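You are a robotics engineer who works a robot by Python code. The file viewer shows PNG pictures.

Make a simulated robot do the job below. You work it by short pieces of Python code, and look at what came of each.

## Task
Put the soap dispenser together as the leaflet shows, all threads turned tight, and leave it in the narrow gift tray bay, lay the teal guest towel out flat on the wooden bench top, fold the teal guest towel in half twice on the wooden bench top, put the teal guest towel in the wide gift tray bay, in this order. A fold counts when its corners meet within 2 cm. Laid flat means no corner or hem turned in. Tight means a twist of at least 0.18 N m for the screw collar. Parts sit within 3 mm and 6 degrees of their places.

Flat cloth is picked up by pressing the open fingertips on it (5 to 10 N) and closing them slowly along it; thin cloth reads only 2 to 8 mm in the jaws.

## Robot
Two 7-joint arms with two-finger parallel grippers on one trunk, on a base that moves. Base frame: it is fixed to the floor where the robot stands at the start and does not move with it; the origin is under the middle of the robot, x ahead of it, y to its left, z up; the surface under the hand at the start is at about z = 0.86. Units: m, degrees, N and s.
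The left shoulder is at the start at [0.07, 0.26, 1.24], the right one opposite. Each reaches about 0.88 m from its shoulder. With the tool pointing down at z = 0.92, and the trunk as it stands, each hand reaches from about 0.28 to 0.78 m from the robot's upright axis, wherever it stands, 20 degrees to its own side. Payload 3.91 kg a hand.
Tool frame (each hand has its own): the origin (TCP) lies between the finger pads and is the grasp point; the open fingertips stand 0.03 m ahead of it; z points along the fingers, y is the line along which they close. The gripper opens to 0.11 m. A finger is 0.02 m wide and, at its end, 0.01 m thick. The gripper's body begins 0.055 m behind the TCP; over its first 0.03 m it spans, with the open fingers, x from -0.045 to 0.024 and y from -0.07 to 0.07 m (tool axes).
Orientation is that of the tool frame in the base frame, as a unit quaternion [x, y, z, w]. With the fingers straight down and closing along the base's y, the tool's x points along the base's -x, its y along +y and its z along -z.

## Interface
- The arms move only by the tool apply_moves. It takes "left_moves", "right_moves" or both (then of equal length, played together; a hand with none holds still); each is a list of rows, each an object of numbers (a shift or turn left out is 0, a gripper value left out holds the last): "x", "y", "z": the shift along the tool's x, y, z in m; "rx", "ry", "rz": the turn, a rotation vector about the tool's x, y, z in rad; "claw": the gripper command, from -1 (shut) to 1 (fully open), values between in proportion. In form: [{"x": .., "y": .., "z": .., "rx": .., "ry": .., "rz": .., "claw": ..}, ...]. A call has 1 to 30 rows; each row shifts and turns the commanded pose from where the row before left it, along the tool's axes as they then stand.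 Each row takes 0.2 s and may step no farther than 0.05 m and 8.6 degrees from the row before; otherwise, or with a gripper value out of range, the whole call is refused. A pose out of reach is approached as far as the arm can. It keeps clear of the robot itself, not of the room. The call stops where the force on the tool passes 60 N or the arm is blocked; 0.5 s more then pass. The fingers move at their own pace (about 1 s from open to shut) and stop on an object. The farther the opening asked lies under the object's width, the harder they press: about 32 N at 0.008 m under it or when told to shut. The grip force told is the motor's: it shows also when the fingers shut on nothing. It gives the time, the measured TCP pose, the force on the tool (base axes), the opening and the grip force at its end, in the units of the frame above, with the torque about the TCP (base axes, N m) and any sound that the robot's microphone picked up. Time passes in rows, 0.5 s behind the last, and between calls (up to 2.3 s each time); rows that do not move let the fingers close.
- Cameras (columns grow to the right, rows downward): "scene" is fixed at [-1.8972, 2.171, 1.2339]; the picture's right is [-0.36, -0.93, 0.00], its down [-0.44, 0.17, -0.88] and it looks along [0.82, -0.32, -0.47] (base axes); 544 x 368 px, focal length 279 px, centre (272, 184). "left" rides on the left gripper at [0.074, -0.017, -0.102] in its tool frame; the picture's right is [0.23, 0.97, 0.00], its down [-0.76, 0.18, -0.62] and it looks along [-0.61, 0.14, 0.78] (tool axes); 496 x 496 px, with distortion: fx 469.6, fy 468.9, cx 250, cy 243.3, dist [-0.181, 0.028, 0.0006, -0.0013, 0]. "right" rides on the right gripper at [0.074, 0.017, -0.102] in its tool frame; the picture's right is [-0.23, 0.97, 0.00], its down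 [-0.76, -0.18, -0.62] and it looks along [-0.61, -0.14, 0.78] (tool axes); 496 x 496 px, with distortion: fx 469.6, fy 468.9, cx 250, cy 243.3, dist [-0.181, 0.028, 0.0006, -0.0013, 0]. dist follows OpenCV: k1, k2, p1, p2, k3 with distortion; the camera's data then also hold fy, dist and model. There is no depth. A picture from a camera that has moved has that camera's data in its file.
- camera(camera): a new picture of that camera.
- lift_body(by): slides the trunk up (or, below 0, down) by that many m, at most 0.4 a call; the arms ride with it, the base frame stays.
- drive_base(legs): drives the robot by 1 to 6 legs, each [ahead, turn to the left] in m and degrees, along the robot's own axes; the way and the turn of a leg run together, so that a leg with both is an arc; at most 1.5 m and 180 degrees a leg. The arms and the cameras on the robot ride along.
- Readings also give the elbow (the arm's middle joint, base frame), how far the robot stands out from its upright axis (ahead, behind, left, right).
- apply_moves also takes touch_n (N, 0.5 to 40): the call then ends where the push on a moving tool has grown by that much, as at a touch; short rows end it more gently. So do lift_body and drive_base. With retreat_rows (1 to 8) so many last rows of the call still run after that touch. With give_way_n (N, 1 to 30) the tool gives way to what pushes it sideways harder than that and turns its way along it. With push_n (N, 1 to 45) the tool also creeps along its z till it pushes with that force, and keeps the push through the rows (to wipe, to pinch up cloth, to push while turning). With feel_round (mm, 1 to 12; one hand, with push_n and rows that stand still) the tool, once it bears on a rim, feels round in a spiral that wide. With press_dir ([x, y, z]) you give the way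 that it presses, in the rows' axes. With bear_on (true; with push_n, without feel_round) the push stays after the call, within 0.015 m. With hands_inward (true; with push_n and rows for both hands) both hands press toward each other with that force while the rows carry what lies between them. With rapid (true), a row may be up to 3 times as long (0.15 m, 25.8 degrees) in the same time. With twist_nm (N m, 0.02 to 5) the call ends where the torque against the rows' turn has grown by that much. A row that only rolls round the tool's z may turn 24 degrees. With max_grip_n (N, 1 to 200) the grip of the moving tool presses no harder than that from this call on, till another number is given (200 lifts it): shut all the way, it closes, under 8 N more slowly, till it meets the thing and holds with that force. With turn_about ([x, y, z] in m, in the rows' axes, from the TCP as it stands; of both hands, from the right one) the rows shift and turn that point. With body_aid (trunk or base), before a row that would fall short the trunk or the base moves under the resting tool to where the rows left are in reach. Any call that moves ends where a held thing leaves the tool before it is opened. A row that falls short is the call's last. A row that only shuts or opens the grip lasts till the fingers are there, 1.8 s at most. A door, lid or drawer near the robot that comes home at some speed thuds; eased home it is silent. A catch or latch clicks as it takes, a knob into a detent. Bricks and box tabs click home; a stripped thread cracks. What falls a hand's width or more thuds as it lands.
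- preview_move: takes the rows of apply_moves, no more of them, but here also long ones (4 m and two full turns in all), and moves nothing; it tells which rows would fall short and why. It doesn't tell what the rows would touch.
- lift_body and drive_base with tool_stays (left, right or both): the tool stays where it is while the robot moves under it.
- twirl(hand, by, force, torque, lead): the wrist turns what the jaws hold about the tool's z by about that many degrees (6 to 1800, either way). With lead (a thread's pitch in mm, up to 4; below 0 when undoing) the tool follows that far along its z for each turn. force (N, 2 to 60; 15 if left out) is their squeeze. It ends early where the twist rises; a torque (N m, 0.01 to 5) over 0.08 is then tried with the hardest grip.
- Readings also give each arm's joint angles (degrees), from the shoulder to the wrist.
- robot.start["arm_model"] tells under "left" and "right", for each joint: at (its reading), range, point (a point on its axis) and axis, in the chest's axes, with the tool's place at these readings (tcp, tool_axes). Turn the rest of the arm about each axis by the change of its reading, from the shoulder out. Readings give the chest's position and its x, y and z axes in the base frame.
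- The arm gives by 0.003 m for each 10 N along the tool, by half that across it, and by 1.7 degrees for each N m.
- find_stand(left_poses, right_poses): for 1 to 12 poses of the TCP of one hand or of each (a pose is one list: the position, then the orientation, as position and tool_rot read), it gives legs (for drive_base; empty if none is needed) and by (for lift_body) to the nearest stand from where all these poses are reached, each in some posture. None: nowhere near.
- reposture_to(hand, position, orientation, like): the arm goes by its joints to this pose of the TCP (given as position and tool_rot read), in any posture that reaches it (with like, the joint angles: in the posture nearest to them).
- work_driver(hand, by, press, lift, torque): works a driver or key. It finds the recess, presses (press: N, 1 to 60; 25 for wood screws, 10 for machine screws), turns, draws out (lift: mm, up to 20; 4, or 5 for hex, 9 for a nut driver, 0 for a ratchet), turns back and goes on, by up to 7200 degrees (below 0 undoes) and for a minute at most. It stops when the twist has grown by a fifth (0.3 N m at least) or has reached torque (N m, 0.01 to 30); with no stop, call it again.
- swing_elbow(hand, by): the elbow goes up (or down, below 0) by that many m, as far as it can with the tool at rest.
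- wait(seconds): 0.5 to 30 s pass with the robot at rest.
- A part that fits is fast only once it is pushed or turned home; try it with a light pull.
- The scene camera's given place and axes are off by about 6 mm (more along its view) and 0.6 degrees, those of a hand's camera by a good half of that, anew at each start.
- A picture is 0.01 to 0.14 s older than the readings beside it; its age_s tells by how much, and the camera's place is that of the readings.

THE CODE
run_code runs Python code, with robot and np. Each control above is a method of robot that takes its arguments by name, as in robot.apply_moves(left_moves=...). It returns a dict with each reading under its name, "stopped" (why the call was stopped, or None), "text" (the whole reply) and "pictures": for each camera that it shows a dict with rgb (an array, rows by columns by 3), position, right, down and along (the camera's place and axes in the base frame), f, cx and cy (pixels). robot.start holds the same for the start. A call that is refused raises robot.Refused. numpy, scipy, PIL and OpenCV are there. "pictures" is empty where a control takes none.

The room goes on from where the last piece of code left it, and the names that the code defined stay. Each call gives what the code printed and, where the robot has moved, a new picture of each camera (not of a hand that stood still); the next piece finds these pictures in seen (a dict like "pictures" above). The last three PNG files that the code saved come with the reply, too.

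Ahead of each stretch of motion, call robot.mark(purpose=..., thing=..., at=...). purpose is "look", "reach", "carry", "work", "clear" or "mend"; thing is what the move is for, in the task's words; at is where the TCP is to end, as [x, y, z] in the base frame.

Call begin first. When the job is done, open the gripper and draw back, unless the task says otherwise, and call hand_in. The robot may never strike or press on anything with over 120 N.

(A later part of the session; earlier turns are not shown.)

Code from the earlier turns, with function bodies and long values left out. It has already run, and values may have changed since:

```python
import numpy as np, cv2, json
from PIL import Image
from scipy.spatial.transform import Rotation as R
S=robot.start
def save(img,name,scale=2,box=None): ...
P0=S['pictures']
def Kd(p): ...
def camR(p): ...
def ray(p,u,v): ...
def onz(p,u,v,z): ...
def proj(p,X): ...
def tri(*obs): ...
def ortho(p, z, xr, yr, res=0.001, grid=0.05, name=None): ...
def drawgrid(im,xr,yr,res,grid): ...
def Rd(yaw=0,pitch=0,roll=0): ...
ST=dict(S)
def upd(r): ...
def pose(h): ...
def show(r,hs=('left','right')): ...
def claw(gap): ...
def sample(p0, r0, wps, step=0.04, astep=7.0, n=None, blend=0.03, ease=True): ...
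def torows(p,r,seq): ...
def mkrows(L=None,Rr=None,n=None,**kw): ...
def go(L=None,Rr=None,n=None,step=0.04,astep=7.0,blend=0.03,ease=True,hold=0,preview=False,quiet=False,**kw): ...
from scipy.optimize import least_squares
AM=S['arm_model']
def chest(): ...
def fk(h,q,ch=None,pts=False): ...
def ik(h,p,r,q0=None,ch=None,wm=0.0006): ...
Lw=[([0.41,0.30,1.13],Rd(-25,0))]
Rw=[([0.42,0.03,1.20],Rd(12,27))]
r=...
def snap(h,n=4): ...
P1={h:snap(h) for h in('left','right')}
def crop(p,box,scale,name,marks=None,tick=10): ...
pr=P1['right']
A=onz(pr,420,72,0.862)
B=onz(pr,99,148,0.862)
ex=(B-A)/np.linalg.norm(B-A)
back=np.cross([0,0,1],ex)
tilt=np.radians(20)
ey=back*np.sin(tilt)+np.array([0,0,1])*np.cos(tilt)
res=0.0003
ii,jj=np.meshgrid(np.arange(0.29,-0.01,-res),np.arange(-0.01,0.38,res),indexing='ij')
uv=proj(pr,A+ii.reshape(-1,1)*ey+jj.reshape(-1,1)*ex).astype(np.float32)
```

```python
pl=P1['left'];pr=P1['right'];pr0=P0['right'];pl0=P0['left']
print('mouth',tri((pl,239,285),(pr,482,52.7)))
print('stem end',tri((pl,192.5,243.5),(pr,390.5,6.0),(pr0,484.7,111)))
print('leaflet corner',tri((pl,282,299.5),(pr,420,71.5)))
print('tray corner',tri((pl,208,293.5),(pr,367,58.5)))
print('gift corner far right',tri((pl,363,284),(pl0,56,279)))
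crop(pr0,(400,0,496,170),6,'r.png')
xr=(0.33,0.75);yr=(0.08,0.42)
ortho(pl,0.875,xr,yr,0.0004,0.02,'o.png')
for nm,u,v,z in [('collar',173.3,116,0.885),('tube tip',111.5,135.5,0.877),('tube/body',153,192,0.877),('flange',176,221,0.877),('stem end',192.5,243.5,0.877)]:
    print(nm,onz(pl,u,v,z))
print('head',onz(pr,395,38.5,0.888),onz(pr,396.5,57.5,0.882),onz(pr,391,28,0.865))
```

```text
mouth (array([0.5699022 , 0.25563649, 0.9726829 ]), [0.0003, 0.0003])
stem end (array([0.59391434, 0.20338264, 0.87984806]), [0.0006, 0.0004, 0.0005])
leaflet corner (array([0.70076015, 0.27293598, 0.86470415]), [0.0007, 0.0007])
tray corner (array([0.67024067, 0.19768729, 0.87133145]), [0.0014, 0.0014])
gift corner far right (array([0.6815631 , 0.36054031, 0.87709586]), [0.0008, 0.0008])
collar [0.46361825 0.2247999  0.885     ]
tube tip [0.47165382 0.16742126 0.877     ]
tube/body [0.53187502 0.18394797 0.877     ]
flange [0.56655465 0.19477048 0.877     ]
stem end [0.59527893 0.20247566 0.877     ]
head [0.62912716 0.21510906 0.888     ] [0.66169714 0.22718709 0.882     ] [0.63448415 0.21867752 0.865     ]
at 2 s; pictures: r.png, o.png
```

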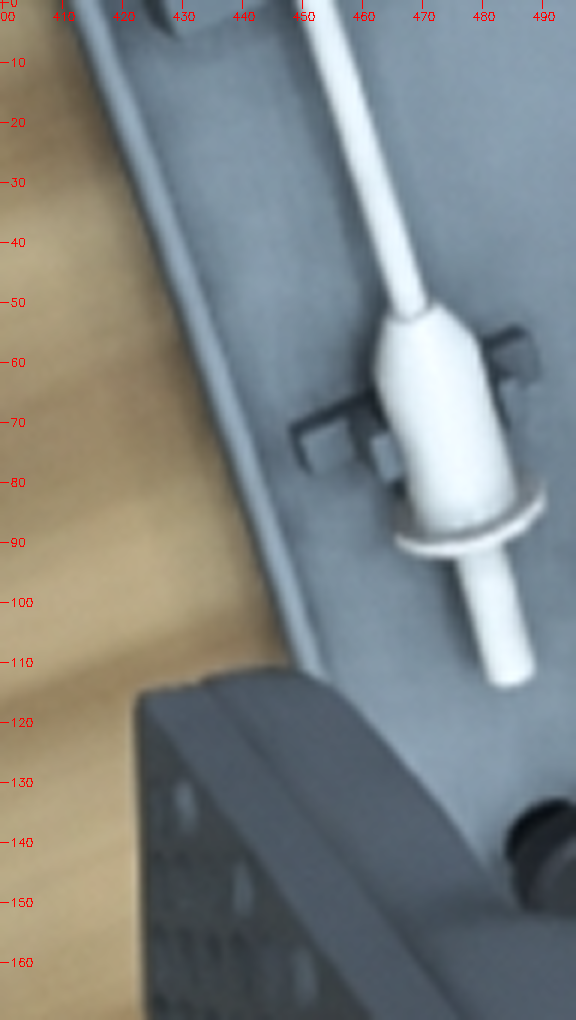

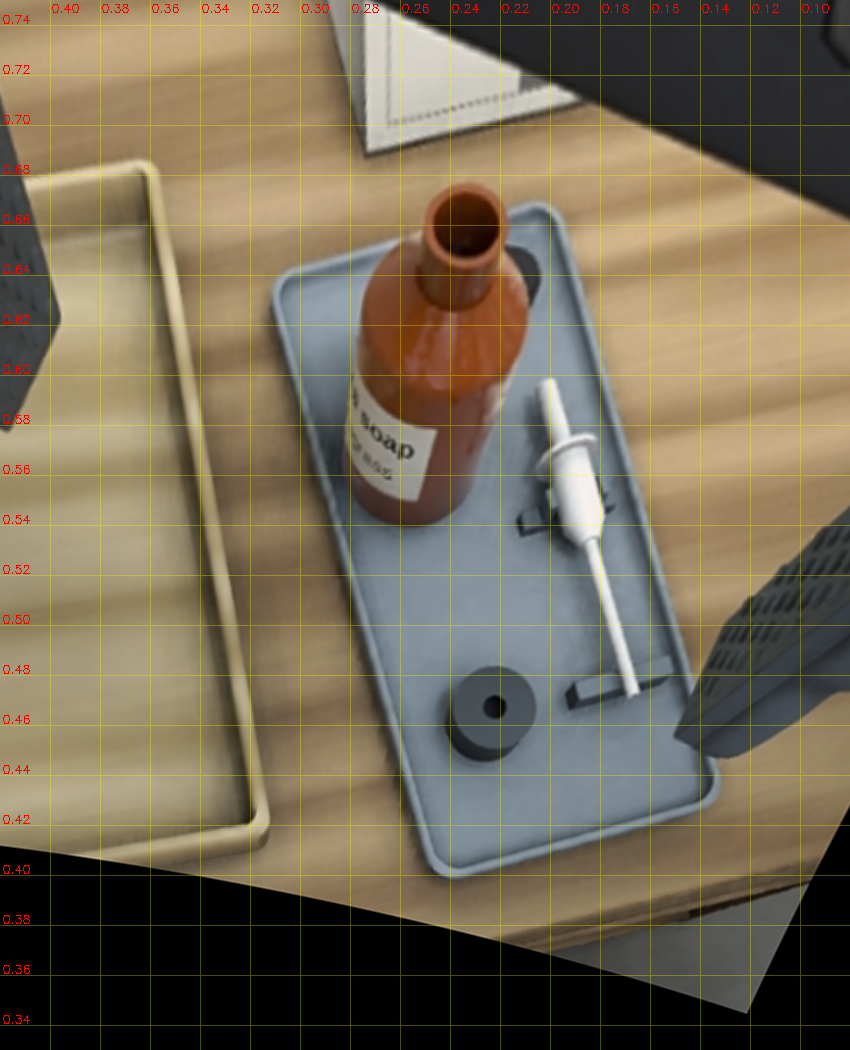

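```python
FL=R.from_euler('z',180,degrees=True)
def Rh(heading,pitch=0,roll=0): return Rd(heading,pitch,roll)*FL   # camera on the far/top side
def chain(h,poses,q=None,ch=None):
    q=ST[h+'_joint angles'] if q is None else q
    for nm,p,r in poses:
        q,e,a=ik(h,np.array(p,float),r,q,ch)
        J=fk(h,q,ch,True)[2]
        print(h,nm,q,e,a,'elbow',np.round(J[3],2),'j5',np.round(J[4],2),'j6',np.round(J[5],2))
    return q
for W in ([0.55,0.03],[0.58,0.0]):
  print('W',W)
  chain('left',[('neck',[0.57,0.2556,0.985],Rd(-74)),('place',W+[0.985],Rd(-110)),('pump',[0.582,0.2,0.9],Rh(16)),('mid',[0.56,0.15,1.05],Rh(-15,45)),('over',W+[1.1],Rh(-45,90)),('in',W+[0.99],Rh(-45,90)),('up',[0.5,0.15,1.05],Rh(-15,45)),('collar',[0.464,0.225,0.9],Rh(0)),('on',W+[1.0],Rh(45))])
  for hd in (35,55,75):
    chain('right',[('mid',[0.42,-0.1,1.1],Rd(30,50)*R.from_euler('z',90,degrees=True)),('pre',[W[0]-0.12*np.cos(np.radians(hd)),W[1]-0.12*np.sin(np.radians(hd)),1.0],Rh(hd,80)),('hold',W+[0.912],Rh(hd,80))])
```

```text
W [0.55, 0.03]
left neck [-66. 147.  51. 101. -54.  13.  82.] 0.0222 7.0 elbow [0.38 0.45 1.36] j5 [0.52 0.29 1.26] j6 [0.54 0.29 1.18]
left place [-66. 147.  58. 116. -38.   5.  63.] 0.1181 27.6 elbow [0.38 0.44 1.36] j5 [0.46 0.25 1.27] j6 [0.48 0.21 1.2 ]
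left pump [-66. 147.  39. 107. -33.   5.  -4.] 0.0794 16.6 elbow [0.38 0.45 1.35] j5 [0.49 0.31 1.21] j6 [0.51 0.29 1.13]
left mid [-66. 147.  58. 126. -44. -36. -24.] 0.0138 4.4 elbow [0.38 0.44 1.36] j5 [0.42 0.24 1.26] j6 [0.43 0.21 1.19]
left over [-66. 147.  38. 127.  31. -33. -87.] 0.0518 13.1 elbow [0.38 0.45 1.35] j5 [0.42 0.28 1.19] j6 [0.43 0.21 1.18]
left in [-66. 147.  30. 125.  28. -26. -85.] 0.1063 22.9 elbow [0.38 0.45 1.35] j5 [0.42 0.31 1.17] j6 [0.43 0.24 1.14]
left up [-66. 147.  61. 137. -53. -41. -12.] 0.014 5.3 elbow [0.38 0.44 1.36] j5 [0.38 0.23 1.27] j6 [0.38 0.21 1.19]
left collar [-66. 147.  37. 121. -38.  -1. -12.] 0.0395 9.1 elbow [0.38 0.45 1.35] j5 [0.44 0.29 1.19] j6 [0.44 0.28 1.11]
left on [-66. 147.  60. 116. -40.   6.  39.] 0.1126 27.5 elbow [0.38 0.44 1.36] j5 [0.46 0.24 1.28] j6 [0.48 0.21 1.21]
right mid [ 141.    5. -147.  144.  -15.  -41. -101.] 0.0268 5.2 elbow [ 0.33 -0.28  1.52] j5 [ 0.33 -0.17  1.31] j6 [ 0.33 -0.16  1.23]
right pre [  91.    4. -132.  135.  -67. -107.    9.] 0.0 0.0 elbow [ 0.45 -0.26  1.23] j5 [ 0.32 -0.12  1.1 ] j6 [ 0.3  -0.15  1.03]
right hold [  85.  -18. -147.   99.  -84.  -98.   47.] 0.0172 6.2 elbow [ 0.42 -0.13  1.18] j5 [ 0.36 -0.01  0.99] j6 [ 0.37 -0.07  0.94]
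right mid [ 141.    5. -147.  144.  -15.  -41. -101.] 0.0268 5.2 elbow [ 0.33 -0.28  1.52] j5 [ 0.33 -0.17  1.31] j6 [ 0.33 -0.16  1.23]
right pre [  55.   47.  -92.  126.   14.  -23. -125.] 0.0 0.0 elbow [ 0.3  -0.52  1.08] j5 [ 0.36 -0.29  1.03] j6 [ 0.38 -0.22  1.04]
right hold [  49.   27.  -90.   99.   14.  -15. -127.] 0.0 0.0 elbow [ 0.33 -0.4   1.01] j5 [ 0.41 -0.19  0.94] j6 [ 0.44 -0.12  0.94]
right mid [ 141.    5. -147.  144.  -15.  -41. -101.] 0.0268 5.2 elbow [ 0.33 -0.28  1.52] j5 [ 0.33 -0.17  1.31] j6 [ 0.33 -0.16  1.23]
right pre [  62.   48.  -89.  109.   -3.   11. -117.] 0.0 0.0 elbow [ 0.31 -0.52  1.11] j5 [ 0.44 -0.33  1.05] j6 [ 0.47 -0.26  1.03]
right hold [  55.   28.  -89.   89.   -1.   10. -123.] 0.0 0.0 elbow [ 0.35 -0.41  1.04] j5 [ 0.47 -0.22  0.96] j6 [ 0.5  -0.15  0.94]
W [0.58, 0.0]
left neck [-66. 147.  51. 101. -54.  13.  82.] 0.0222 7.0 elbow [0.38 0.45 1.36] j5 [0.52 0.29 1.26] j6 [0.54 0.29 1.18]
left place [-66. 147.  58. 114. -34.   5.  62.] 0.1442 31.2 elbow [0.38 0.44 1.36] j5 [0.47 0.25 1.27] j6 [0.49 0.21 1.21]
left pump [-66. 147.  39. 107. -33.   5.  -4.] 0.0794 16.6 elbow [0.38 0.45 1.35] j5 [0.49 0.31 1.21] j6 [0.51 0.29 1.13]
left mid [-66. 147.  58. 126. -44. -36. -24.] 0.0138 4.4 elbow [0.38 0.44 1.36] j5 [0.42 0.24 1.26] j6 [0.43 0.21 1.19]
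left over [-66. 147.  43. 123.  22. -30. -81.] 0.0742 14.4 elbow [0.38 0.45 1.35] j5 [0.44 0.27 1.21] j6 [0.45 0.2  1.19]
left in [-66. 147.  35. 122.  22. -25. -81.] 0.1298 23.0 elbow [0.38 0.45 1.35] j5 [0.44 0.3  1.18] j6 [0.45 0.23 1.15]
left up [-66. 147.  61. 137. -53. -41. -12.] 0.014 5.3 elbow [0.38 0.44 1.36] j5 [0.38 0.23 1.27] j6 [0.38 0.21 1.19]
left collar [-66. 147.  37. 121. -38.  -1. -12.] 0.0395 9.1 elbow [0.38 0.45 1.35] j5 [0.44 0.29 1.19] j6 [0.44 0.28 1.11]
left on [-66. 147.  60. 114. -36.   6.  38.] 0.1384 31.2 elbow [0.38 0.44 1.36] j5 [0.47 0.25 1.28] j6 [0.49 0.21 1.21]
right mid [ 141.    5. -147.  144.  -15.  -41. -101.] 0.0268 5.2 elbow [ 0.33 -0.28  1.52] j5 [ 0.33 -0.17  1.31] j6 [ 0.33 -0.16  1.23]
right pre [  36.   37.  -81.  132.   36.  -45. -153.] 0.0 0.0 elbow [ 0.26 -0.46  0.98] j5 [ 0.29 -0.23  0.99] j6 [ 0.33 -0.17  1.03]
right hold [  47.   24.  -92.  100.   33.  -33. -134.] 0.0 0.0 elbow [ 0.33 -0.39  1.  ] j5 [ 0.39 -0.17  0.93] j6 [ 0.43 -0.1   0.95]
right mid [ 141.    5. -147.  144.  -15.  -41. -101.] 0.0268 5.2 elbow [ 0.33 -0.28  1.52] j5 [ 0.33 -0.17  1.31] j6 [ 0.33 -0.16  1.23]
right pre [  64.   50. -102.  122.   17.  -16. -119.] 0.0 0.0 elbow [ 0.31 -0.53  1.12] j5 [ 0.37 -0.32  1.04] j6 [ 0.4  -0.25  1.03]
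right hold [  52.   30.  -90.   95.   12.  -10. -123.] 0.0 0.0 elbow [ 0.34 -0.42  1.03] j5 [ 0.44 -0.22  0.95] j6 [ 0.47 -0.16  0.94]
right mid [ 141.    5. -147.  144.  -15.  -41. -101.] 0.0268 5.2 elbow [ 0.33 -0.28  1.52] j5 [ 0.33 -0.17  1.31] j6 [ 0.33 -0.16  1.23]
right pre [  65.   49.  -90.  103.   -3.   19. -115.] 0.0 0.0 elbow [ 0.32 -0.52  1.13] j5 [ 0.46 -0.36  1.06] j6 [ 0.5  -0.29  1.03]
right hold [  57.   29.  -89.   84.   -1.   17. -122.] 0.0 0.0 elbow [ 0.36 -0.42  1.05] j5 [ 0.49 -0.24  0.97] j6 [ 0.53 -0.18  0.95]
at 2 s; pictures: none, as the robot has not moved
```

```python
def allik(h,p,r,n=30,ch=None):
    rng=np.random.default_rng(0); lo,hi=np.array(AM[h]['range']).T; out=[]
    for i in range(n):
        q,e,a=ik(h,np.array(p,float),r,lo+(hi-lo)*rng.random(7),ch)
        if e<0.002 and a<1 and not any(np.abs(q-o).max()<15 for o in out): out.append(q)
    for q in out: print('  ',q,'elbow',np.round(fk(h,q,ch,True)[2][3],2))
    return out
print('left neck');o=allik('left',[0.57,0.2556,0.985],Rd(-74))
print('right hold');o2=allik('right',[0.55,0.03,0.912],Rh(55,80))
print('right hold');o2=allik('right',[0.55,0.03,0.912],Rh(65,75))
```

```text
left neck
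   [ 108.   27. -121.   91.  -67.   15.   79.] elbow [0.41 0.41 1.33]
   [116. -22. 141.  94.  49.  22. 127.] elbow [0.4  0.14 1.38]
right hold
   [  62.   25. -110.   98.   28.  -18. -118.] elbow [ 0.38 -0.39  1.06]
   [  18.   10.  -31.   98.  -31.  -18. -155.] elbow [ 0.21 -0.31  0.89]
   [  29.   21.  -54.   99.  -12.  -15. -143.] elbow [ 0.26 -0.37  0.93]
   [  48.   27.  -88.   99.   13.  -15. -128.] elbow [ 0.33 -0.4   1.01]
   [  38.   25.  -70.   99.    0.  -14. -136.] elbow [ 0.3  -0.39  0.97]
right hold
   [  69.   26. -115.   96.   20.   -9. -110.] elbow [ 0.39 -0.4   1.1 ]
   [  23.    8.  -24.   93.  -50.  -18. -152.] elbow [ 0.24 -0.3   0.91]
   [  33.   21.  -49.   96.  -30.  -11. -140.] elbow [ 0.28 -0.37  0.95]
   [  44.   27.  -71.   97.  -13.   -8. -130.] elbow [ 0.32 -0.41  1.  ]
   [  61.   28.  -99.   97.    8.   -7. -117.] elbow [ 0.37 -0.41  1.07]
at 2 s; pictures: none, as the robot has not moved
```

```python
qL=[108,27,-121,91,-67,15,79]
for W in ([0.55,0.03],[0.53,0.05]):
  print('W',W)
  chain('left',[('pre',[0.50,0.30,1.10],Rd(-60)),('neck',[0.57,0.2556,0.985],Rd(-74)),('place',W+[0.985],Rd(-110)),('pump',[0.582,0.2,0.9],Rh(16)),('mid',[0.56,0.15,1.05],Rh(-15,45)),('over',W+[1.1],Rh(-45,90)),('in',W+[0.99],Rh(-45,90)),('up',[0.5,0.15,1.05],Rh(-15,45)),('collar',[0.464,0.225,0.9],Rh(0)),('on',W+[1.0],Rh(45)),('head',[0.63,0.216,0.9],Rh(16)),('on',W+[1.04],Rh(70)),('bay',[0.47,0.6,1.0],Rh(100))],qL)
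```

```text
W [0.55, 0.03]
left pre [ 128.   36. -126.  110.  -69.   24.   98.] 0.0 0.0 elbow [0.33 0.46 1.42] j5 [0.47 0.28 1.36] j6 [0.5  0.3  1.29]
left neck [ 108.   27. -123.   91.  -65.   16.   79.] 0.0 0.0 elbow [0.41 0.41 1.33] j5 [0.55 0.25 1.25] j6 [0.57 0.26 1.17]
left place [ 107.   -1. -119.   82.  -63.   21.   64.] 0.0 0.0 elbow [0.43 0.23 1.34] j5 [0.52 0.03 1.25] j6 [0.55 0.03 1.18]
left pump [  96.   19. -120.   82.  -63.   10.  -10.] 0.0 0.0 elbow [0.43 0.36 1.26] j5 [0.57 0.19 1.16] j6 [0.58 0.2  1.09]
left mid [ 108.   29. -112.  125.  -60.  -39.  -14.] 0.0 0.0 elbow [0.4  0.42 1.34] j5 [0.42 0.2  1.26] j6 [0.43 0.18 1.19]
left over [  59.   37.  -84.  123.   19.  -35. -124.] 0.0 0.0 elbow [0.35 0.46 1.08] j5 [0.4  0.24 1.07] j6 [0.42 0.16 1.1 ]
left in [  46.   34.  -86.  112.   27.  -21. -135.] 0.0 0.0 elbow [0.31 0.45 1.01] j5 [0.38 0.23 0.97] j6 [0.41 0.16 0.99]
left up [  68.   32.  -94.  138.   80. -111. -172.] 0.0001 0.0 elbow [0.38 0.43 1.11] j5 [0.34 0.2  1.11] j6 [0.37 0.19 1.18]
left collar [  10.   -3.   -3.  119.   -5. -115. -172.] 0.0357 15.0 elbow [0.17 0.24 0.87] j5 [0.36 0.23 1.  ] j6 [0.42 0.22 1.05]
left on [  36.  -16.  -20.   92.    0. -115. -109.] 0.0509 16.0 elbow [0.3  0.15 0.97] j5 [0.48 0.06 1.09] j6 [0.53 0.04 1.15]
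left head [  41.   -3.   -3.   75.   -0. -115. -159.] 0.0065 1.4 elbow [0.34 0.24 0.98] j5 [0.56 0.22 1.05] j6 [0.63 0.22 1.08]
left on [  38.  -17.  -20.   94.    0. -115.  -84.] 0.0625 20.3 elbow [0.31 0.14 0.98] j5 [0.48 0.06 1.12] j6 [0.53 0.04 1.17]
left bay [  30.   23.   34.   95.    0. -115. -120.] 0.052 17.1 elbow [0.26 0.42 0.96] j5 [0.41 0.55 1.09] j6 [0.45 0.59 1.14]
W [0.53, 0.05]
left pre [ 128.   36. -126.  110.  -69.   24.   98.] 0.0 0.0 elbow [0.33 0.46 1.42] j5 [0.47 0.28 1.36] j6 [0.5  0.3  1.29]
left neck [ 108.   27. -123.   91.  -65.   16.   79.] 0.0 0.0 elbow [0.41 0.41 1.33] j5 [0.55 0.25 1.25] j6 [0.57 0.26 1.17]
left place [ 108.    3. -119.   90.  -62.   18.   67.] 0.0 0.0 elbow [0.43 0.25 1.34] j5 [0.51 0.05 1.25] j6 [0.53 0.05 1.18]
left pump [  96.   19. -120.   82.  -63.   10.  -10.] 0.0 0.0 elbow [0.43 0.36 1.26] j5 [0.57 0.19 1.16] j6 [0.58 0.2  1.09]
left mid [ 108.   29. -112.  125.  -60.  -39.  -14.] 0.0 0.0 elbow [0.4  0.42 1.34] j5 [0.42 0.2  1.26] j6 [0.43 0.18 1.19]
left over [  51.   40.  -74.  128.   13.  -35. -127.] 0.0 0.0 elbow [0.31 0.48 1.05] j5 [0.38 0.26 1.07] j6 [0.4  0.19 1.1 ]
left in [  40.   38.  -80.  116.   24.  -20. -138.] 0.0 0.0 elbow [0.28 0.47 1.  ] j5 [0.36 0.25 0.97] j6 [0.39 0.19 0.99]
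left up [  68.   32.  -94.  138.   80. -111. -172.] 0.0001 0.0 elbow [0.38 0.43 1.11] j5 [0.34 0.2  1.11] j6 [0.37 0.19 1.18]
left collar [  10.   -3.   -3.  119.   -5. -115. -172.] 0.0357 15.0 elbow [0.17 0.24 0.87] j5 [0.36 0.23 1.  ] j6 [0.42 0.22 1.05]
left on [  31.  -13.  -21.  101.    0. -115. -110.] 0.0543 19.4 elbow [0.28 0.16 0.94] j5 [0.45 0.09 1.08] j6 [0.5  0.06 1.14]
left head [  41.   -3.   -3.   75.   -0. -115. -159.] 0.0065 1.4 elbow [0.34 0.24 0.98] j5 [0.56 0.22 1.05] j6 [0.63 0.22 1.08]
left on [  33.  -14.  -20.  103.    0. -115.  -85.] 0.0651 24.0 elbow [0.29 0.16 0.95] j5 [0.45 0.09 1.1 ] j6 [0.5  0.07 1.16]
left bay [  30.   23.   34.   95.    0. -115. -120.] 0.052 17.1 elbow [0.26 0.42 0.96] j5 [0.41 0.55 1.09] j6 [0.45 0.59 1.14]
at 2 s; pictures: none, as the robot has not moved
```

```python
def jpath(h,q1,q0=None):
    q0=np.array(ST[h+'_joint angles'] if q0 is None else q0,float)
    for s in np.linspace(0,1,9):
        q=q0+(np.array(q1)-q0)*s; P,Rt,J=fk(h,q,None,True)
        print(np.round(q),'tcp',np.round(P,2),'z',np.round(Rt.apply([0,0,1]),2),'elbow',np.round(J[3],2))
for tgt in [([0.48,0.36,1.09],Rd(-65))]:
    q,e,a=ik('left',np.array(tgt[0]),tgt[1],qL);print(q,e,a); jpath('left',q)
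q,e,a=ik('right',np.array([0.48,-0.07,1.02]),Rh(55,80),[65,49,-95,115,5,-10,-120]);print(q,e,a); jpath('right',q)
```

```text
[ 130.   45. -129.  112.  -72.   22.   86.] 0.0 0.0
[-37. 140.  47. 130. -62.  27. 147.] tcp [0.41 0.3  1.13] z [-0. -0. -1.] elbow [0.27 0.49 1.47]
[-16. 128.  25. 128. -63.  26. 140.] tcp [0.4  0.41 1.16] z [ 0.11 -0.03 -0.99] elbow [0.16 0.55 1.47]
[  5. 116.   3. 126. -64.  26. 132.] tcp [0.37 0.48 1.14] z [ 0.19 -0.16 -0.97] elbow [0.09 0.6  1.41]
[ 26. 104. -19. 124. -66.  25. 124.] tcp [0.36 0.48 1.09] z [ 0.23 -0.34 -0.91] elbow [0.06 0.63 1.33]
[ 47.  93. -41. 121. -67.  24. 117.] tcp [0.37 0.44 1.04] z [ 0.19 -0.51 -0.84] elbow [0.09 0.64 1.26]
[ 67.  81. -63. 119. -68.  24. 109.] tcp [0.4  0.38 1.02] z [ 0.09 -0.59 -0.8 ] elbow [0.16 0.63 1.22]
[ 88.  69. -85. 117. -69.  23. 101.] tcp [0.43 0.33 1.02] z [-0.03 -0.53 -0.85] elbow [0.23 0.6  1.24]
[ 109.   57. -107.  114.  -71.   23.   94.] tcp [0.45 0.32 1.04] z [-0.07 -0.32 -0.94] elbow [0.29 0.56 1.31]
[ 130.   45. -129.  112.  -72.   22.   86.] tcp [0.48 0.36 1.09] z [-0.  0. -1.] elbow [0.3  0.51 1.41]
[  45.   47.  -74.  129.    0.  -25. -123.] 0.0 0.0
[ 141.   -2. -102.  118.  -62.   12. -158.] tcp [0.42 0.03 1.2 ] z [ 0.44  0.1  -0.89] elbow [ 0.31 -0.21  1.53]
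[ 129.    4.  -98.  120.  -55.    8. -154.] tcp [0.4  0.06 1.17] z [ 0.24  0.34 -0.91] elbow [ 0.37 -0.26  1.47]
[ 117.   10.  -95.  121.  -47.    3. -149.] tcp [0.39 0.08 1.15] z [ 0.07  0.56 -0.83] elbow [ 0.41 -0.3   1.41]
[ 105.   16.  -91.  122.  -39.   -2. -145.] tcp [0.39 0.09 1.14] z [-0.02  0.74 -0.67] elbow [ 0.43 -0.34  1.33]
[  93.   22.  -88.  124.  -31.   -6. -141.] tcp [0.4  0.09 1.14] z [-0.03  0.87 -0.49] elbow [ 0.43 -0.38  1.26]
[  81.   29.  -84.  125.  -23.  -11. -136.] tcp [0.42 0.07 1.12] z [ 0.05  0.95 -0.32] elbow [ 0.41 -0.41  1.19]
[  69.   35.  -81.  126.  -16.  -16. -132.] tcp [0.44 0.04 1.1 ] z [ 0.2   0.96 -0.2 ] elbow [ 0.38 -0.45  1.13]
[  57.   41.  -77.  128.   -8.  -20. -127.] tcp [ 0.47 -0.01  1.07] z [ 0.38  0.91 -0.15] elbow [ 0.33 -0.48  1.08]
[  45.   47.  -74.  129.    0.  -25. -123.] tcp [ 0.48 -0.07  1.02] z [ 0.55  0.81 -0.18] elbow [ 0.27 -0.52  1.05]
at 2 s; pictures: none, as the robot has not moved
```

```python
def repost(h,p,r,like):
    q,e,a=ik(h,np.array(p,float),r,like)
    res=upd(robot.reposture_to(hand=h,position=[float(v) for v in p],orientation=[float(v) for v in r.as_quat()],like=[float(v) for v in q]))
    show(res,[h]); print('  elbow',res[h+'_elbow'],'chest',res['chest position']); return res
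def hv(a): return np.array([np.cos(np.radians(a)),np.sin(np.radians(a)),0.])
robot.mark(purpose='reach',thing='soap dispenser bottle',at=[0.53,0.345,1.10])
r=repost('left',[0.53,0.345,1.10],Rd(-74),qL)
W=np.array([0.55,0.04,0.])
pw=W-0.13*hv(60)+[0,0,1.01]
robot.mark(purpose='reach',thing='soap dispenser bottle',at=[float(v) for v in pw])
r=repost('right',pw,Rh(60,78),[66,49,-97,115,5,-10,-118])
P2={h:snap(h) for h in('left','right')}
crop(P2['left'],(130,80,370,320),4,'l.png');crop(P2['right'],(0,0,496,360),2.4,'r.png',tick=20)
```

```text
t 8.0 stopped: None
  left [0.53   0.3455 1.0994] ypr [-74.   -0.1   0.1] F [-0.3, 0.1, -0.1] T [0.0, 0.03, 0.01] gap 0.11 gf 0.1 q [128.7, 37.4, -131.7, 100.5, -69.0, 26.4, 72.8]
  elbow [0.3273, 0.4755, 1.4217] chest [0.0002, 0.0007, 1.2386]
t 11.6 stopped: None
  right [ 0.4846 -0.0731  1.0109] ypr [-119.2  -78.1    0.7] F [-0.4, -0.5, -0.3] T [0.04, 0.0, -0.01] gap 0.11 gf 0.0 q [46.9, 48.2, -73.0, 125.3, -6.0, -17.6, -120.2]
  elbow [0.2765, -0.5222, 1.0608] chest [-0.0012, -0.0, 1.2412]
at 12 s; pictures: scene, right, left, l.png, r.png
```

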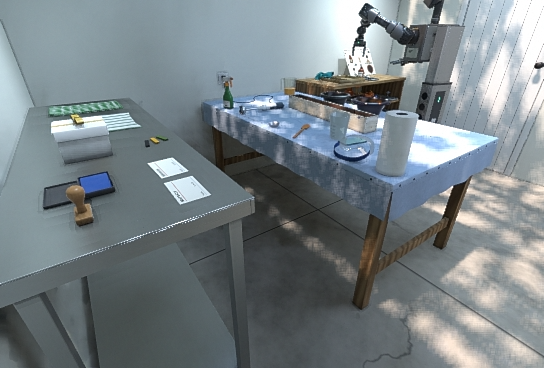

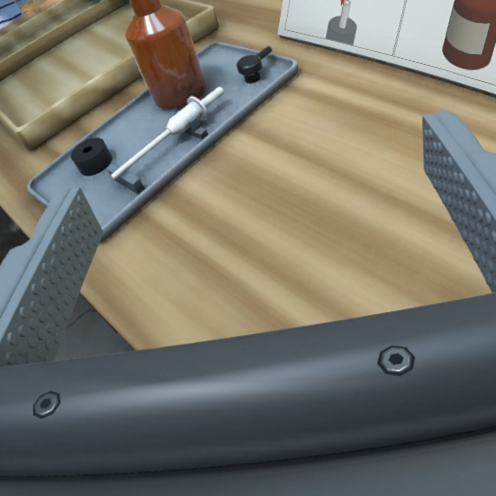

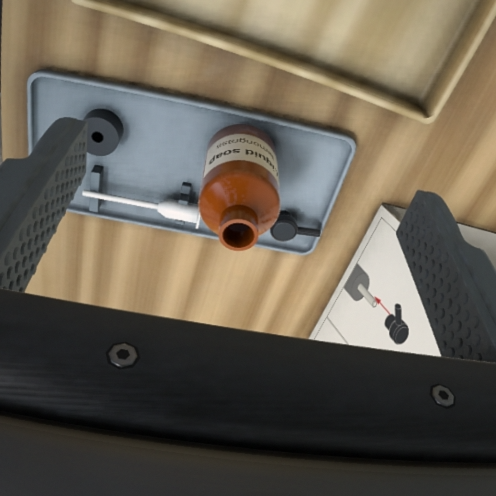

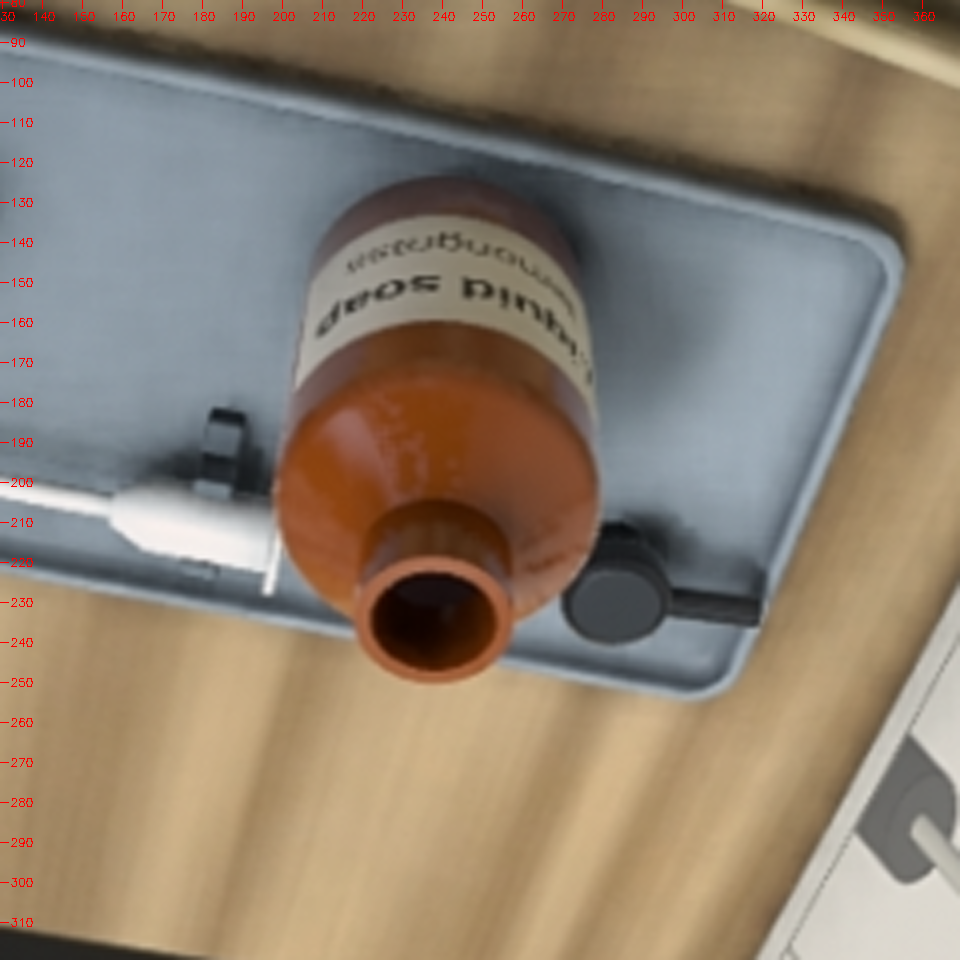

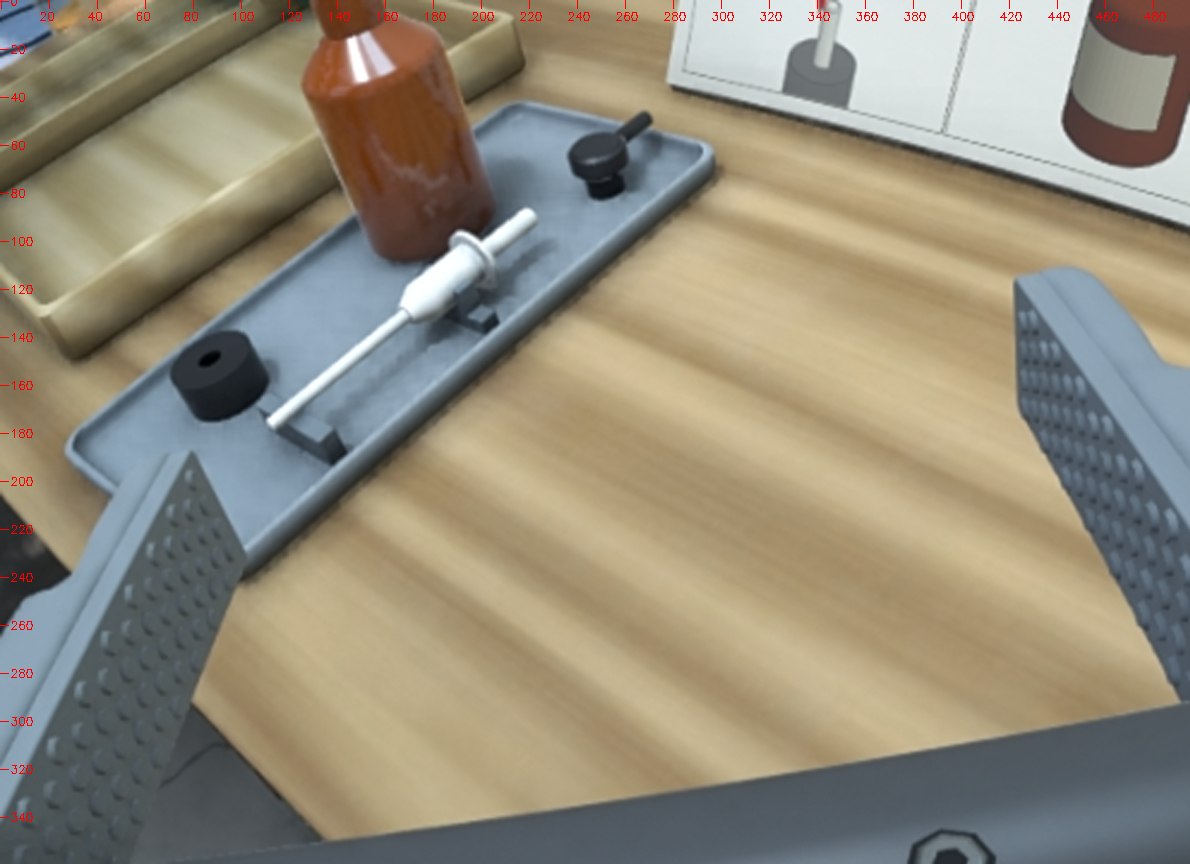

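```python
a=crop(P2['right'],(60,30,300,200),5,'r.png')
a=crop(P2['left'],(60,100,130,220),7,None);b=crop(P2['left'],(370,170,440,290),7,None)
Image.fromarray(np.hstack([a,b])).save('l.png')
a=crop(P2['right'],(50,160,120,260),7,None);b=crop(P2['right'],(400,100,470,200),7,None)
Image.fromarray(np.hstack([a,b])).save('r2.png')
```

```text
at 12 s; pictures: r.png, l.png, r2.png
```

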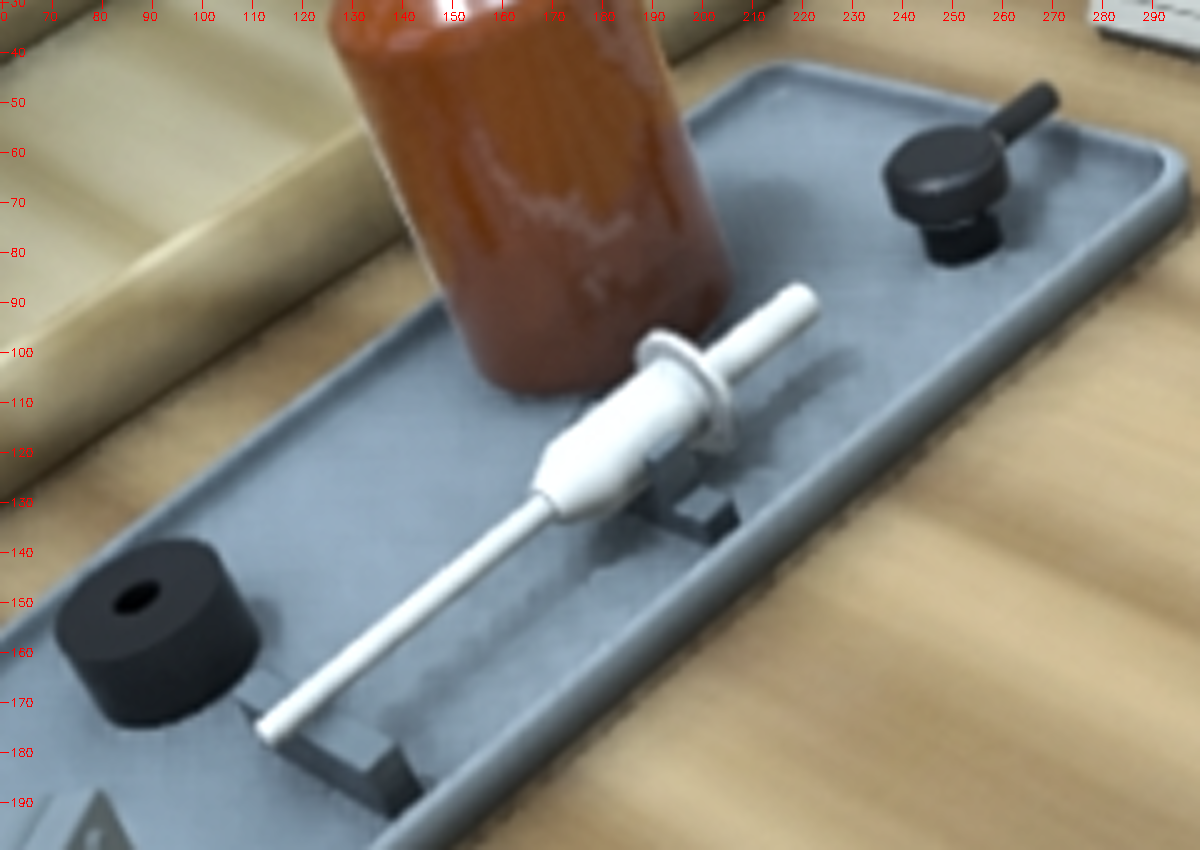

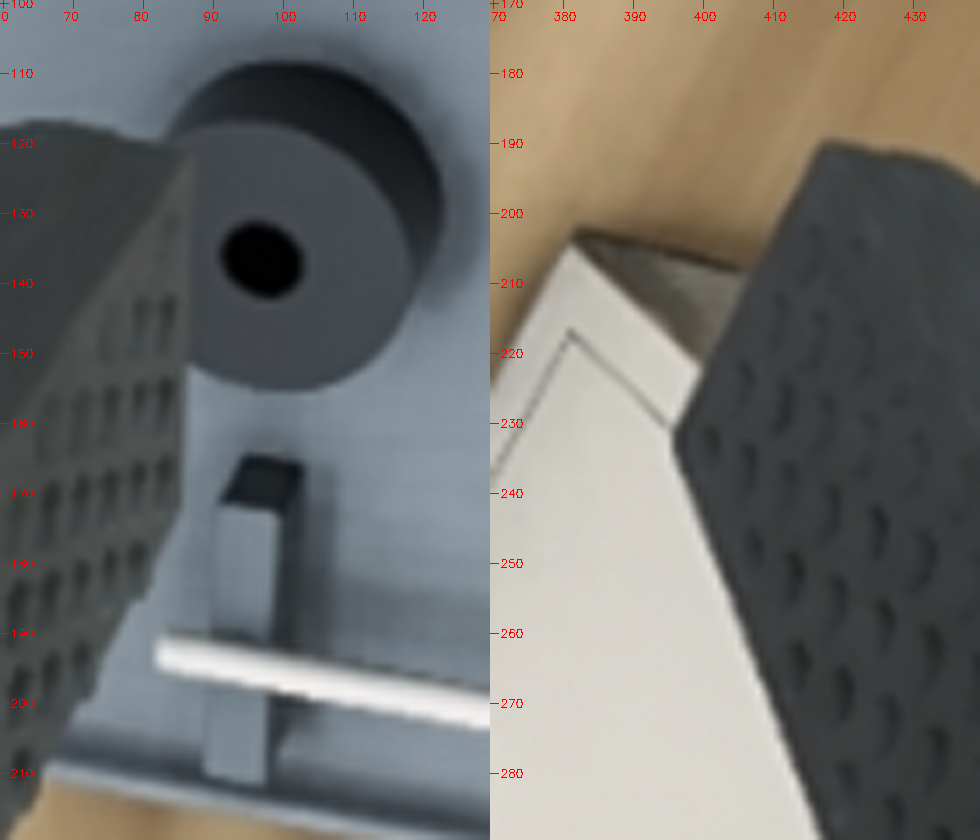

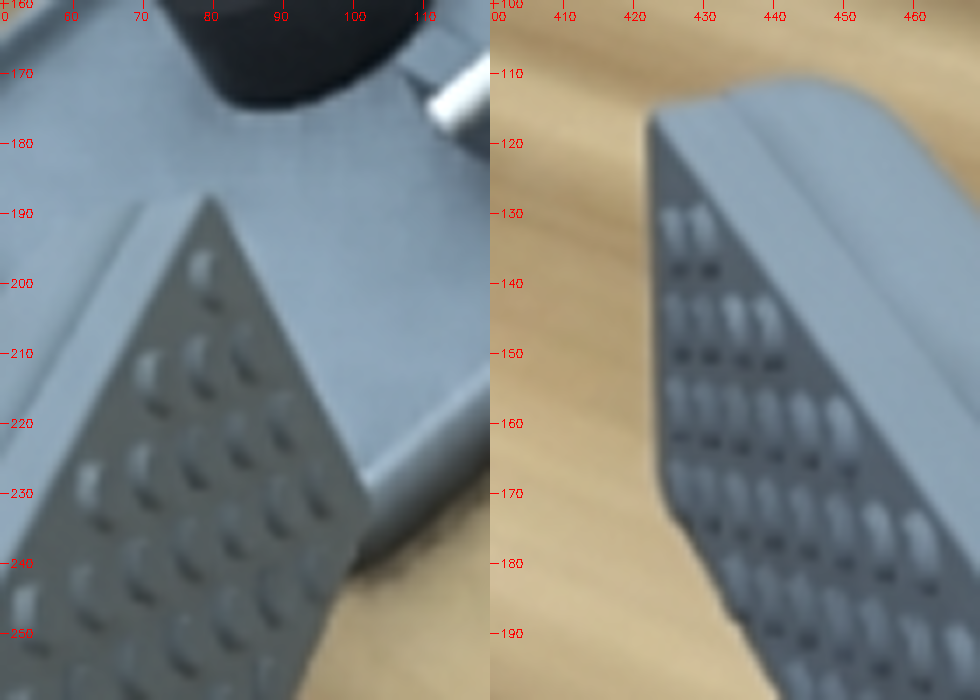

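```python
c=robot.camera(camera='left'); print([k for k in c.keys()])
upd(c)
MOUNT={}
for h in('left','right'):
    p,r=pose(h); pc=P2[h]; 
    p0,r0=np.array(S[h+'_position']),R.from_quat(S[h+'_tool_rot'])
    t1=r.inv().apply(pc['position']-p); t0=r0.inv().apply(P0[h]['position']-p0)
    M1=r.inv()*R.from_matrix(camR(pc)); M0=r0.inv()*R.from_matrix(camR(P0[h]))
    print(h,t0,t1,np.degrees((M0.inv()*M1).magnitude()))
    MOUNT[h]=((t0+t1)/2,R.concatenate([M0,M1]).mean())
for PP in(P0,P1,P2):
    for h in('left','right'): PP[h]['h']=h
def toolpose(p):
    t,M=MOUNT[p['h']]; r=R.from_matrix(camR(p))*M.inv(); return np.array(p['position'])-r.apply(t),r
CORR={'left':np.zeros(6),'right':np.zeros(6)}
def cor(p,C=None):
    c=(CORR if C is None else C)[p['h']]; Rm=camR(p); q=dict(p)
    q['position']=np.array(p['position'])+Rm@c[:3]; Rn=Rm@R.from_rotvec(c[3:]).as_matrix()
    q['right'],q['down'],q['along']=Rn.T; return q
OBS={
'mouth':[(P1['left'],239,285),(P1['right'],482,52.7),(P2['left'],238,234.3)],
'collar':[(P1['left'],173.3,116),(P2['left'],97,136.7),(P2['right'],87,149)],
'tip':[(P1['left'],111.5,135.7),(P2['left'],82.3,193),(P2['right'],112.5,176.5)],
'stem':[(P1['left'],192.5,243.5),(P1['right'],390.5,6.0),(P0['right'],484.7,111.5),(P2['right'],221,89)],
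'cone':[(P1['left'],153.5,192),(P0['right'],468,50.5),(P2['right'],168.3,130.3),(P2['left'],157,205.5)],
'head':[(P1['right'],395,38.5),(P2['left'],283,230.7),(P2['right'],247.7,61.3)],
'spout':[(P1['right'],396.5,57.5),(P2['left'],319,232.3),(P2['right'],268.5,48.8)],
'leaf':[(P1['left'],282,299.5),(P1['right'],420,71.7),(P2['left'],381,204),(P2['right'],277.5,35)],
'leafin':[(P1['left'],277,308),(P1['right'],414.3,78.7),(P2['left'],381,216.8),(P2['right'],284,29.5)],
}
FING={'left':[((1,-1),87.3,121),((-1,-1),85.7,173.5),((1,1),416.8,189.7),((-1,1),395.5,232.5)],
      'right':[((1,-1),79.8,187),((-1,-1),102.8,233),((1,1),422,115),((-1,1),424,171)]}
def BA(verbose=True):
    names=list(OBS); X0=np.array([tri(*OBS[n])[0] for n in names])
    def f(x):
        C={'left':x[:6],'right':x[6:12]}; w,e,zt=x[12:15]; X=x[15:].reshape(-1,3); res=[]
        for n,Xi in zip(names,X):
            for p,u,v in OBS[n]: res+=list((proj(cor(p,C),Xi)[0]-[u,v])/0.7)
        for h in FING:
            tp,tr=toolpose(P2[h])
            for (sx,sy),u,v in FING[h]: res+=list((proj(cor(P2[h],C),tp+tr.apply([sx*w,sy*(0.055+e),zt]))[0]-[u,v])/1.0)
        for h in C: res+=list(C[h][:3]/0.002)+list(C[h][3:]/np.radians(0.25))
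        res+=[(w-0.01)/0.001,e/0.001,(zt-0.03)/0.001]
        return np.array(res)
    s=least_squares(f,np.r_[CORR['left'],CORR['right'],0.01,0,0.03,X0.ravel()],x_scale=1e-3,loss='soft_l1')
    CORR['left'],CORR['right']=s.x[:6],s.x[6:12]
    X=dict(zip(names,s.x[15:].reshape(-1,3)))
    if verbose:
        for h in CORR: print(h,np.round(CORR[h][:3]*1000,1),np.round(np.degrees(CORR[h][3:]),2))
        print('finger',np.round(s.x[12:15],4),'rms',np.sqrt(np.mean(s.fun**2)))
        for n in names: print(n,np.round(X[n],4),[np.round(proj(cor(p),X[n])[0]-[u,v],1).tolist() for p,u,v in OBS[n]])
    return X
X=BA()
d=X['stem']-X['tip'];print('pump len',np.linalg.norm(d),'heading',np.degrees(np.arctan2(d[1],d[0])),'slope',np.degrees(np.arcsin(d[2]/np.linalg.norm(d))))
d=X['spout']-X['head'];print('spout',d,np.degrees(np.arctan2(d[1],d[0])))
```

```text
['stopped', 'text', 'taken', 'pictures']
left [ 0.0753     -0.01690437 -0.1021664 ] [ 0.07360314 -0.01689799 -0.10310099] 0.2768272303246048
right [ 0.0736  0.0176 -0.1006] [ 0.07308053  0.01798889 -0.10160436] 0.12961625177247874
left [-1.4 -2.6 -3.1] [-0.42 -0.14 -0.  ]
right [-0.3 -1.3  1. ] [-0.08 -0.12 -0.08]
finger [ 0.0096 -0.0001  0.0288] rms 0.5287024089157141
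mouth [0.5702 0.2533 0.9724] [[0.2, 0.4], [-0.3, 0.1], [-0.3, -0.3]]
collar [0.4633 0.2216 0.8825] [[-0.1, -0.1], [0.2, -0.0], [-0.1, -0.0]]
tip [0.4687 0.166  0.8819] [[-0.5, -0.1], [0.5, -0.2], [-0.2, -0.1]]
stem [0.5928 0.2007 0.8814] [[0.1, 0.4], [-0.3, -0.0], [0.3, -0.4], [0.0, 0.1]]
cone [0.5292 0.1831 0.8815] [[0.3, 0.2], [0.1, -1.1], [-0.1, 0.4], [0.3, 0.9]]
head [0.6321 0.2148 0.8853] [[0.2, 0.7], [-0.2, -0.1], [0.1, 0.3]]
spout [0.6626 0.2258 0.8808] [[0.1, 0.1], [-0.1, 0.0], [0.1, 0.1]]
leaf [0.701  0.2702 0.8654] [[-0.1, 0.1], [-0.2, 0.0], [-0.0, -0.3], [-0.0, -0.2]]
leafin [0.7057 0.2624 0.8722] [[-1.0, -0.0], [0.1, 0.0], [0.3, -0.2], [-0.1, -0.1]]
pump len 0.12888820785627483 heading 15.585388917882177 slope -0.22650875923786884
spout [ 0.03049822  0.01099858 -0.00450458] 19.83082929607922
at 12 s; pictures: none, as the robot has not moved
```

```python
def circ(c,rad,z,n=72): 
    a=np.linspace(0,2*np.pi,n,endpoint=False); return np.stack([c[0]+rad*np.cos(a),c[1]+rad*np.sin(a),np.full(n,z)],1)
bc=X['mouth']
mod=np.vstack([circ(bc,0.0113,0.9724,36),circ(bc,0.0088,0.9724,36),circ(bc,0.0113,0.957,36),circ(bc,0.0255,0.937),circ(bc,0.0255,0.866)])
a=crop(P2['left'],(190,110,290,260),5,None,proj(cor(P2['left']),mod))
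b=crop(P1['left'],(190,160,290,310),5,None,proj(cor(P1['left']),mod))
c=crop(P2['right'],(115,0,215,150),5,None,proj(cor(P2['right']),mod))
Image.fromarray(np.hstack([a,b,c])).save('l.png')
def unwrap(p,c,rad,zr,ar=(0,240),k=5):
    an=np.arange(ar[0],ar[1],1/k); zs=np.arange(zr[1],zr[0],-rad*np.pi/180/k)
    Z,A=np.meshgrid(zs,np.radians(an),indexing='ij')
    uv=proj(p,np.stack([c[0]+rad*np.cos(A.ravel()),c[1]+rad*np.sin(A.ravel()),Z.ravel()],1)).astype(np.float32)
    im=np.ascontiguousarray(cv2.remap(p['rgb'],uv[:,0].reshape(Z.shape),uv[:,1].reshape(Z.shape),cv2.INTER_CUBIC))
    for t in range(int(np.ceil(ar[0]/10)*10),int(ar[1]),10):
        x=int((t-ar[0])*k); cv2.line(im,(x,0),(x,10),(0,255,0),1); cv2.putText(im,str(t),(x-10,22),0,0.4,(0,255,0),1)
    return im
Image.fromarray(np.vstack([unwrap(cor(p),bc,0.0257,(0.875,0.925),(-20,220)) for p in(P2['left'],P1['left'])])).save('u.png')
```

```text
at 12 s; pictures: l.png, u.png
```

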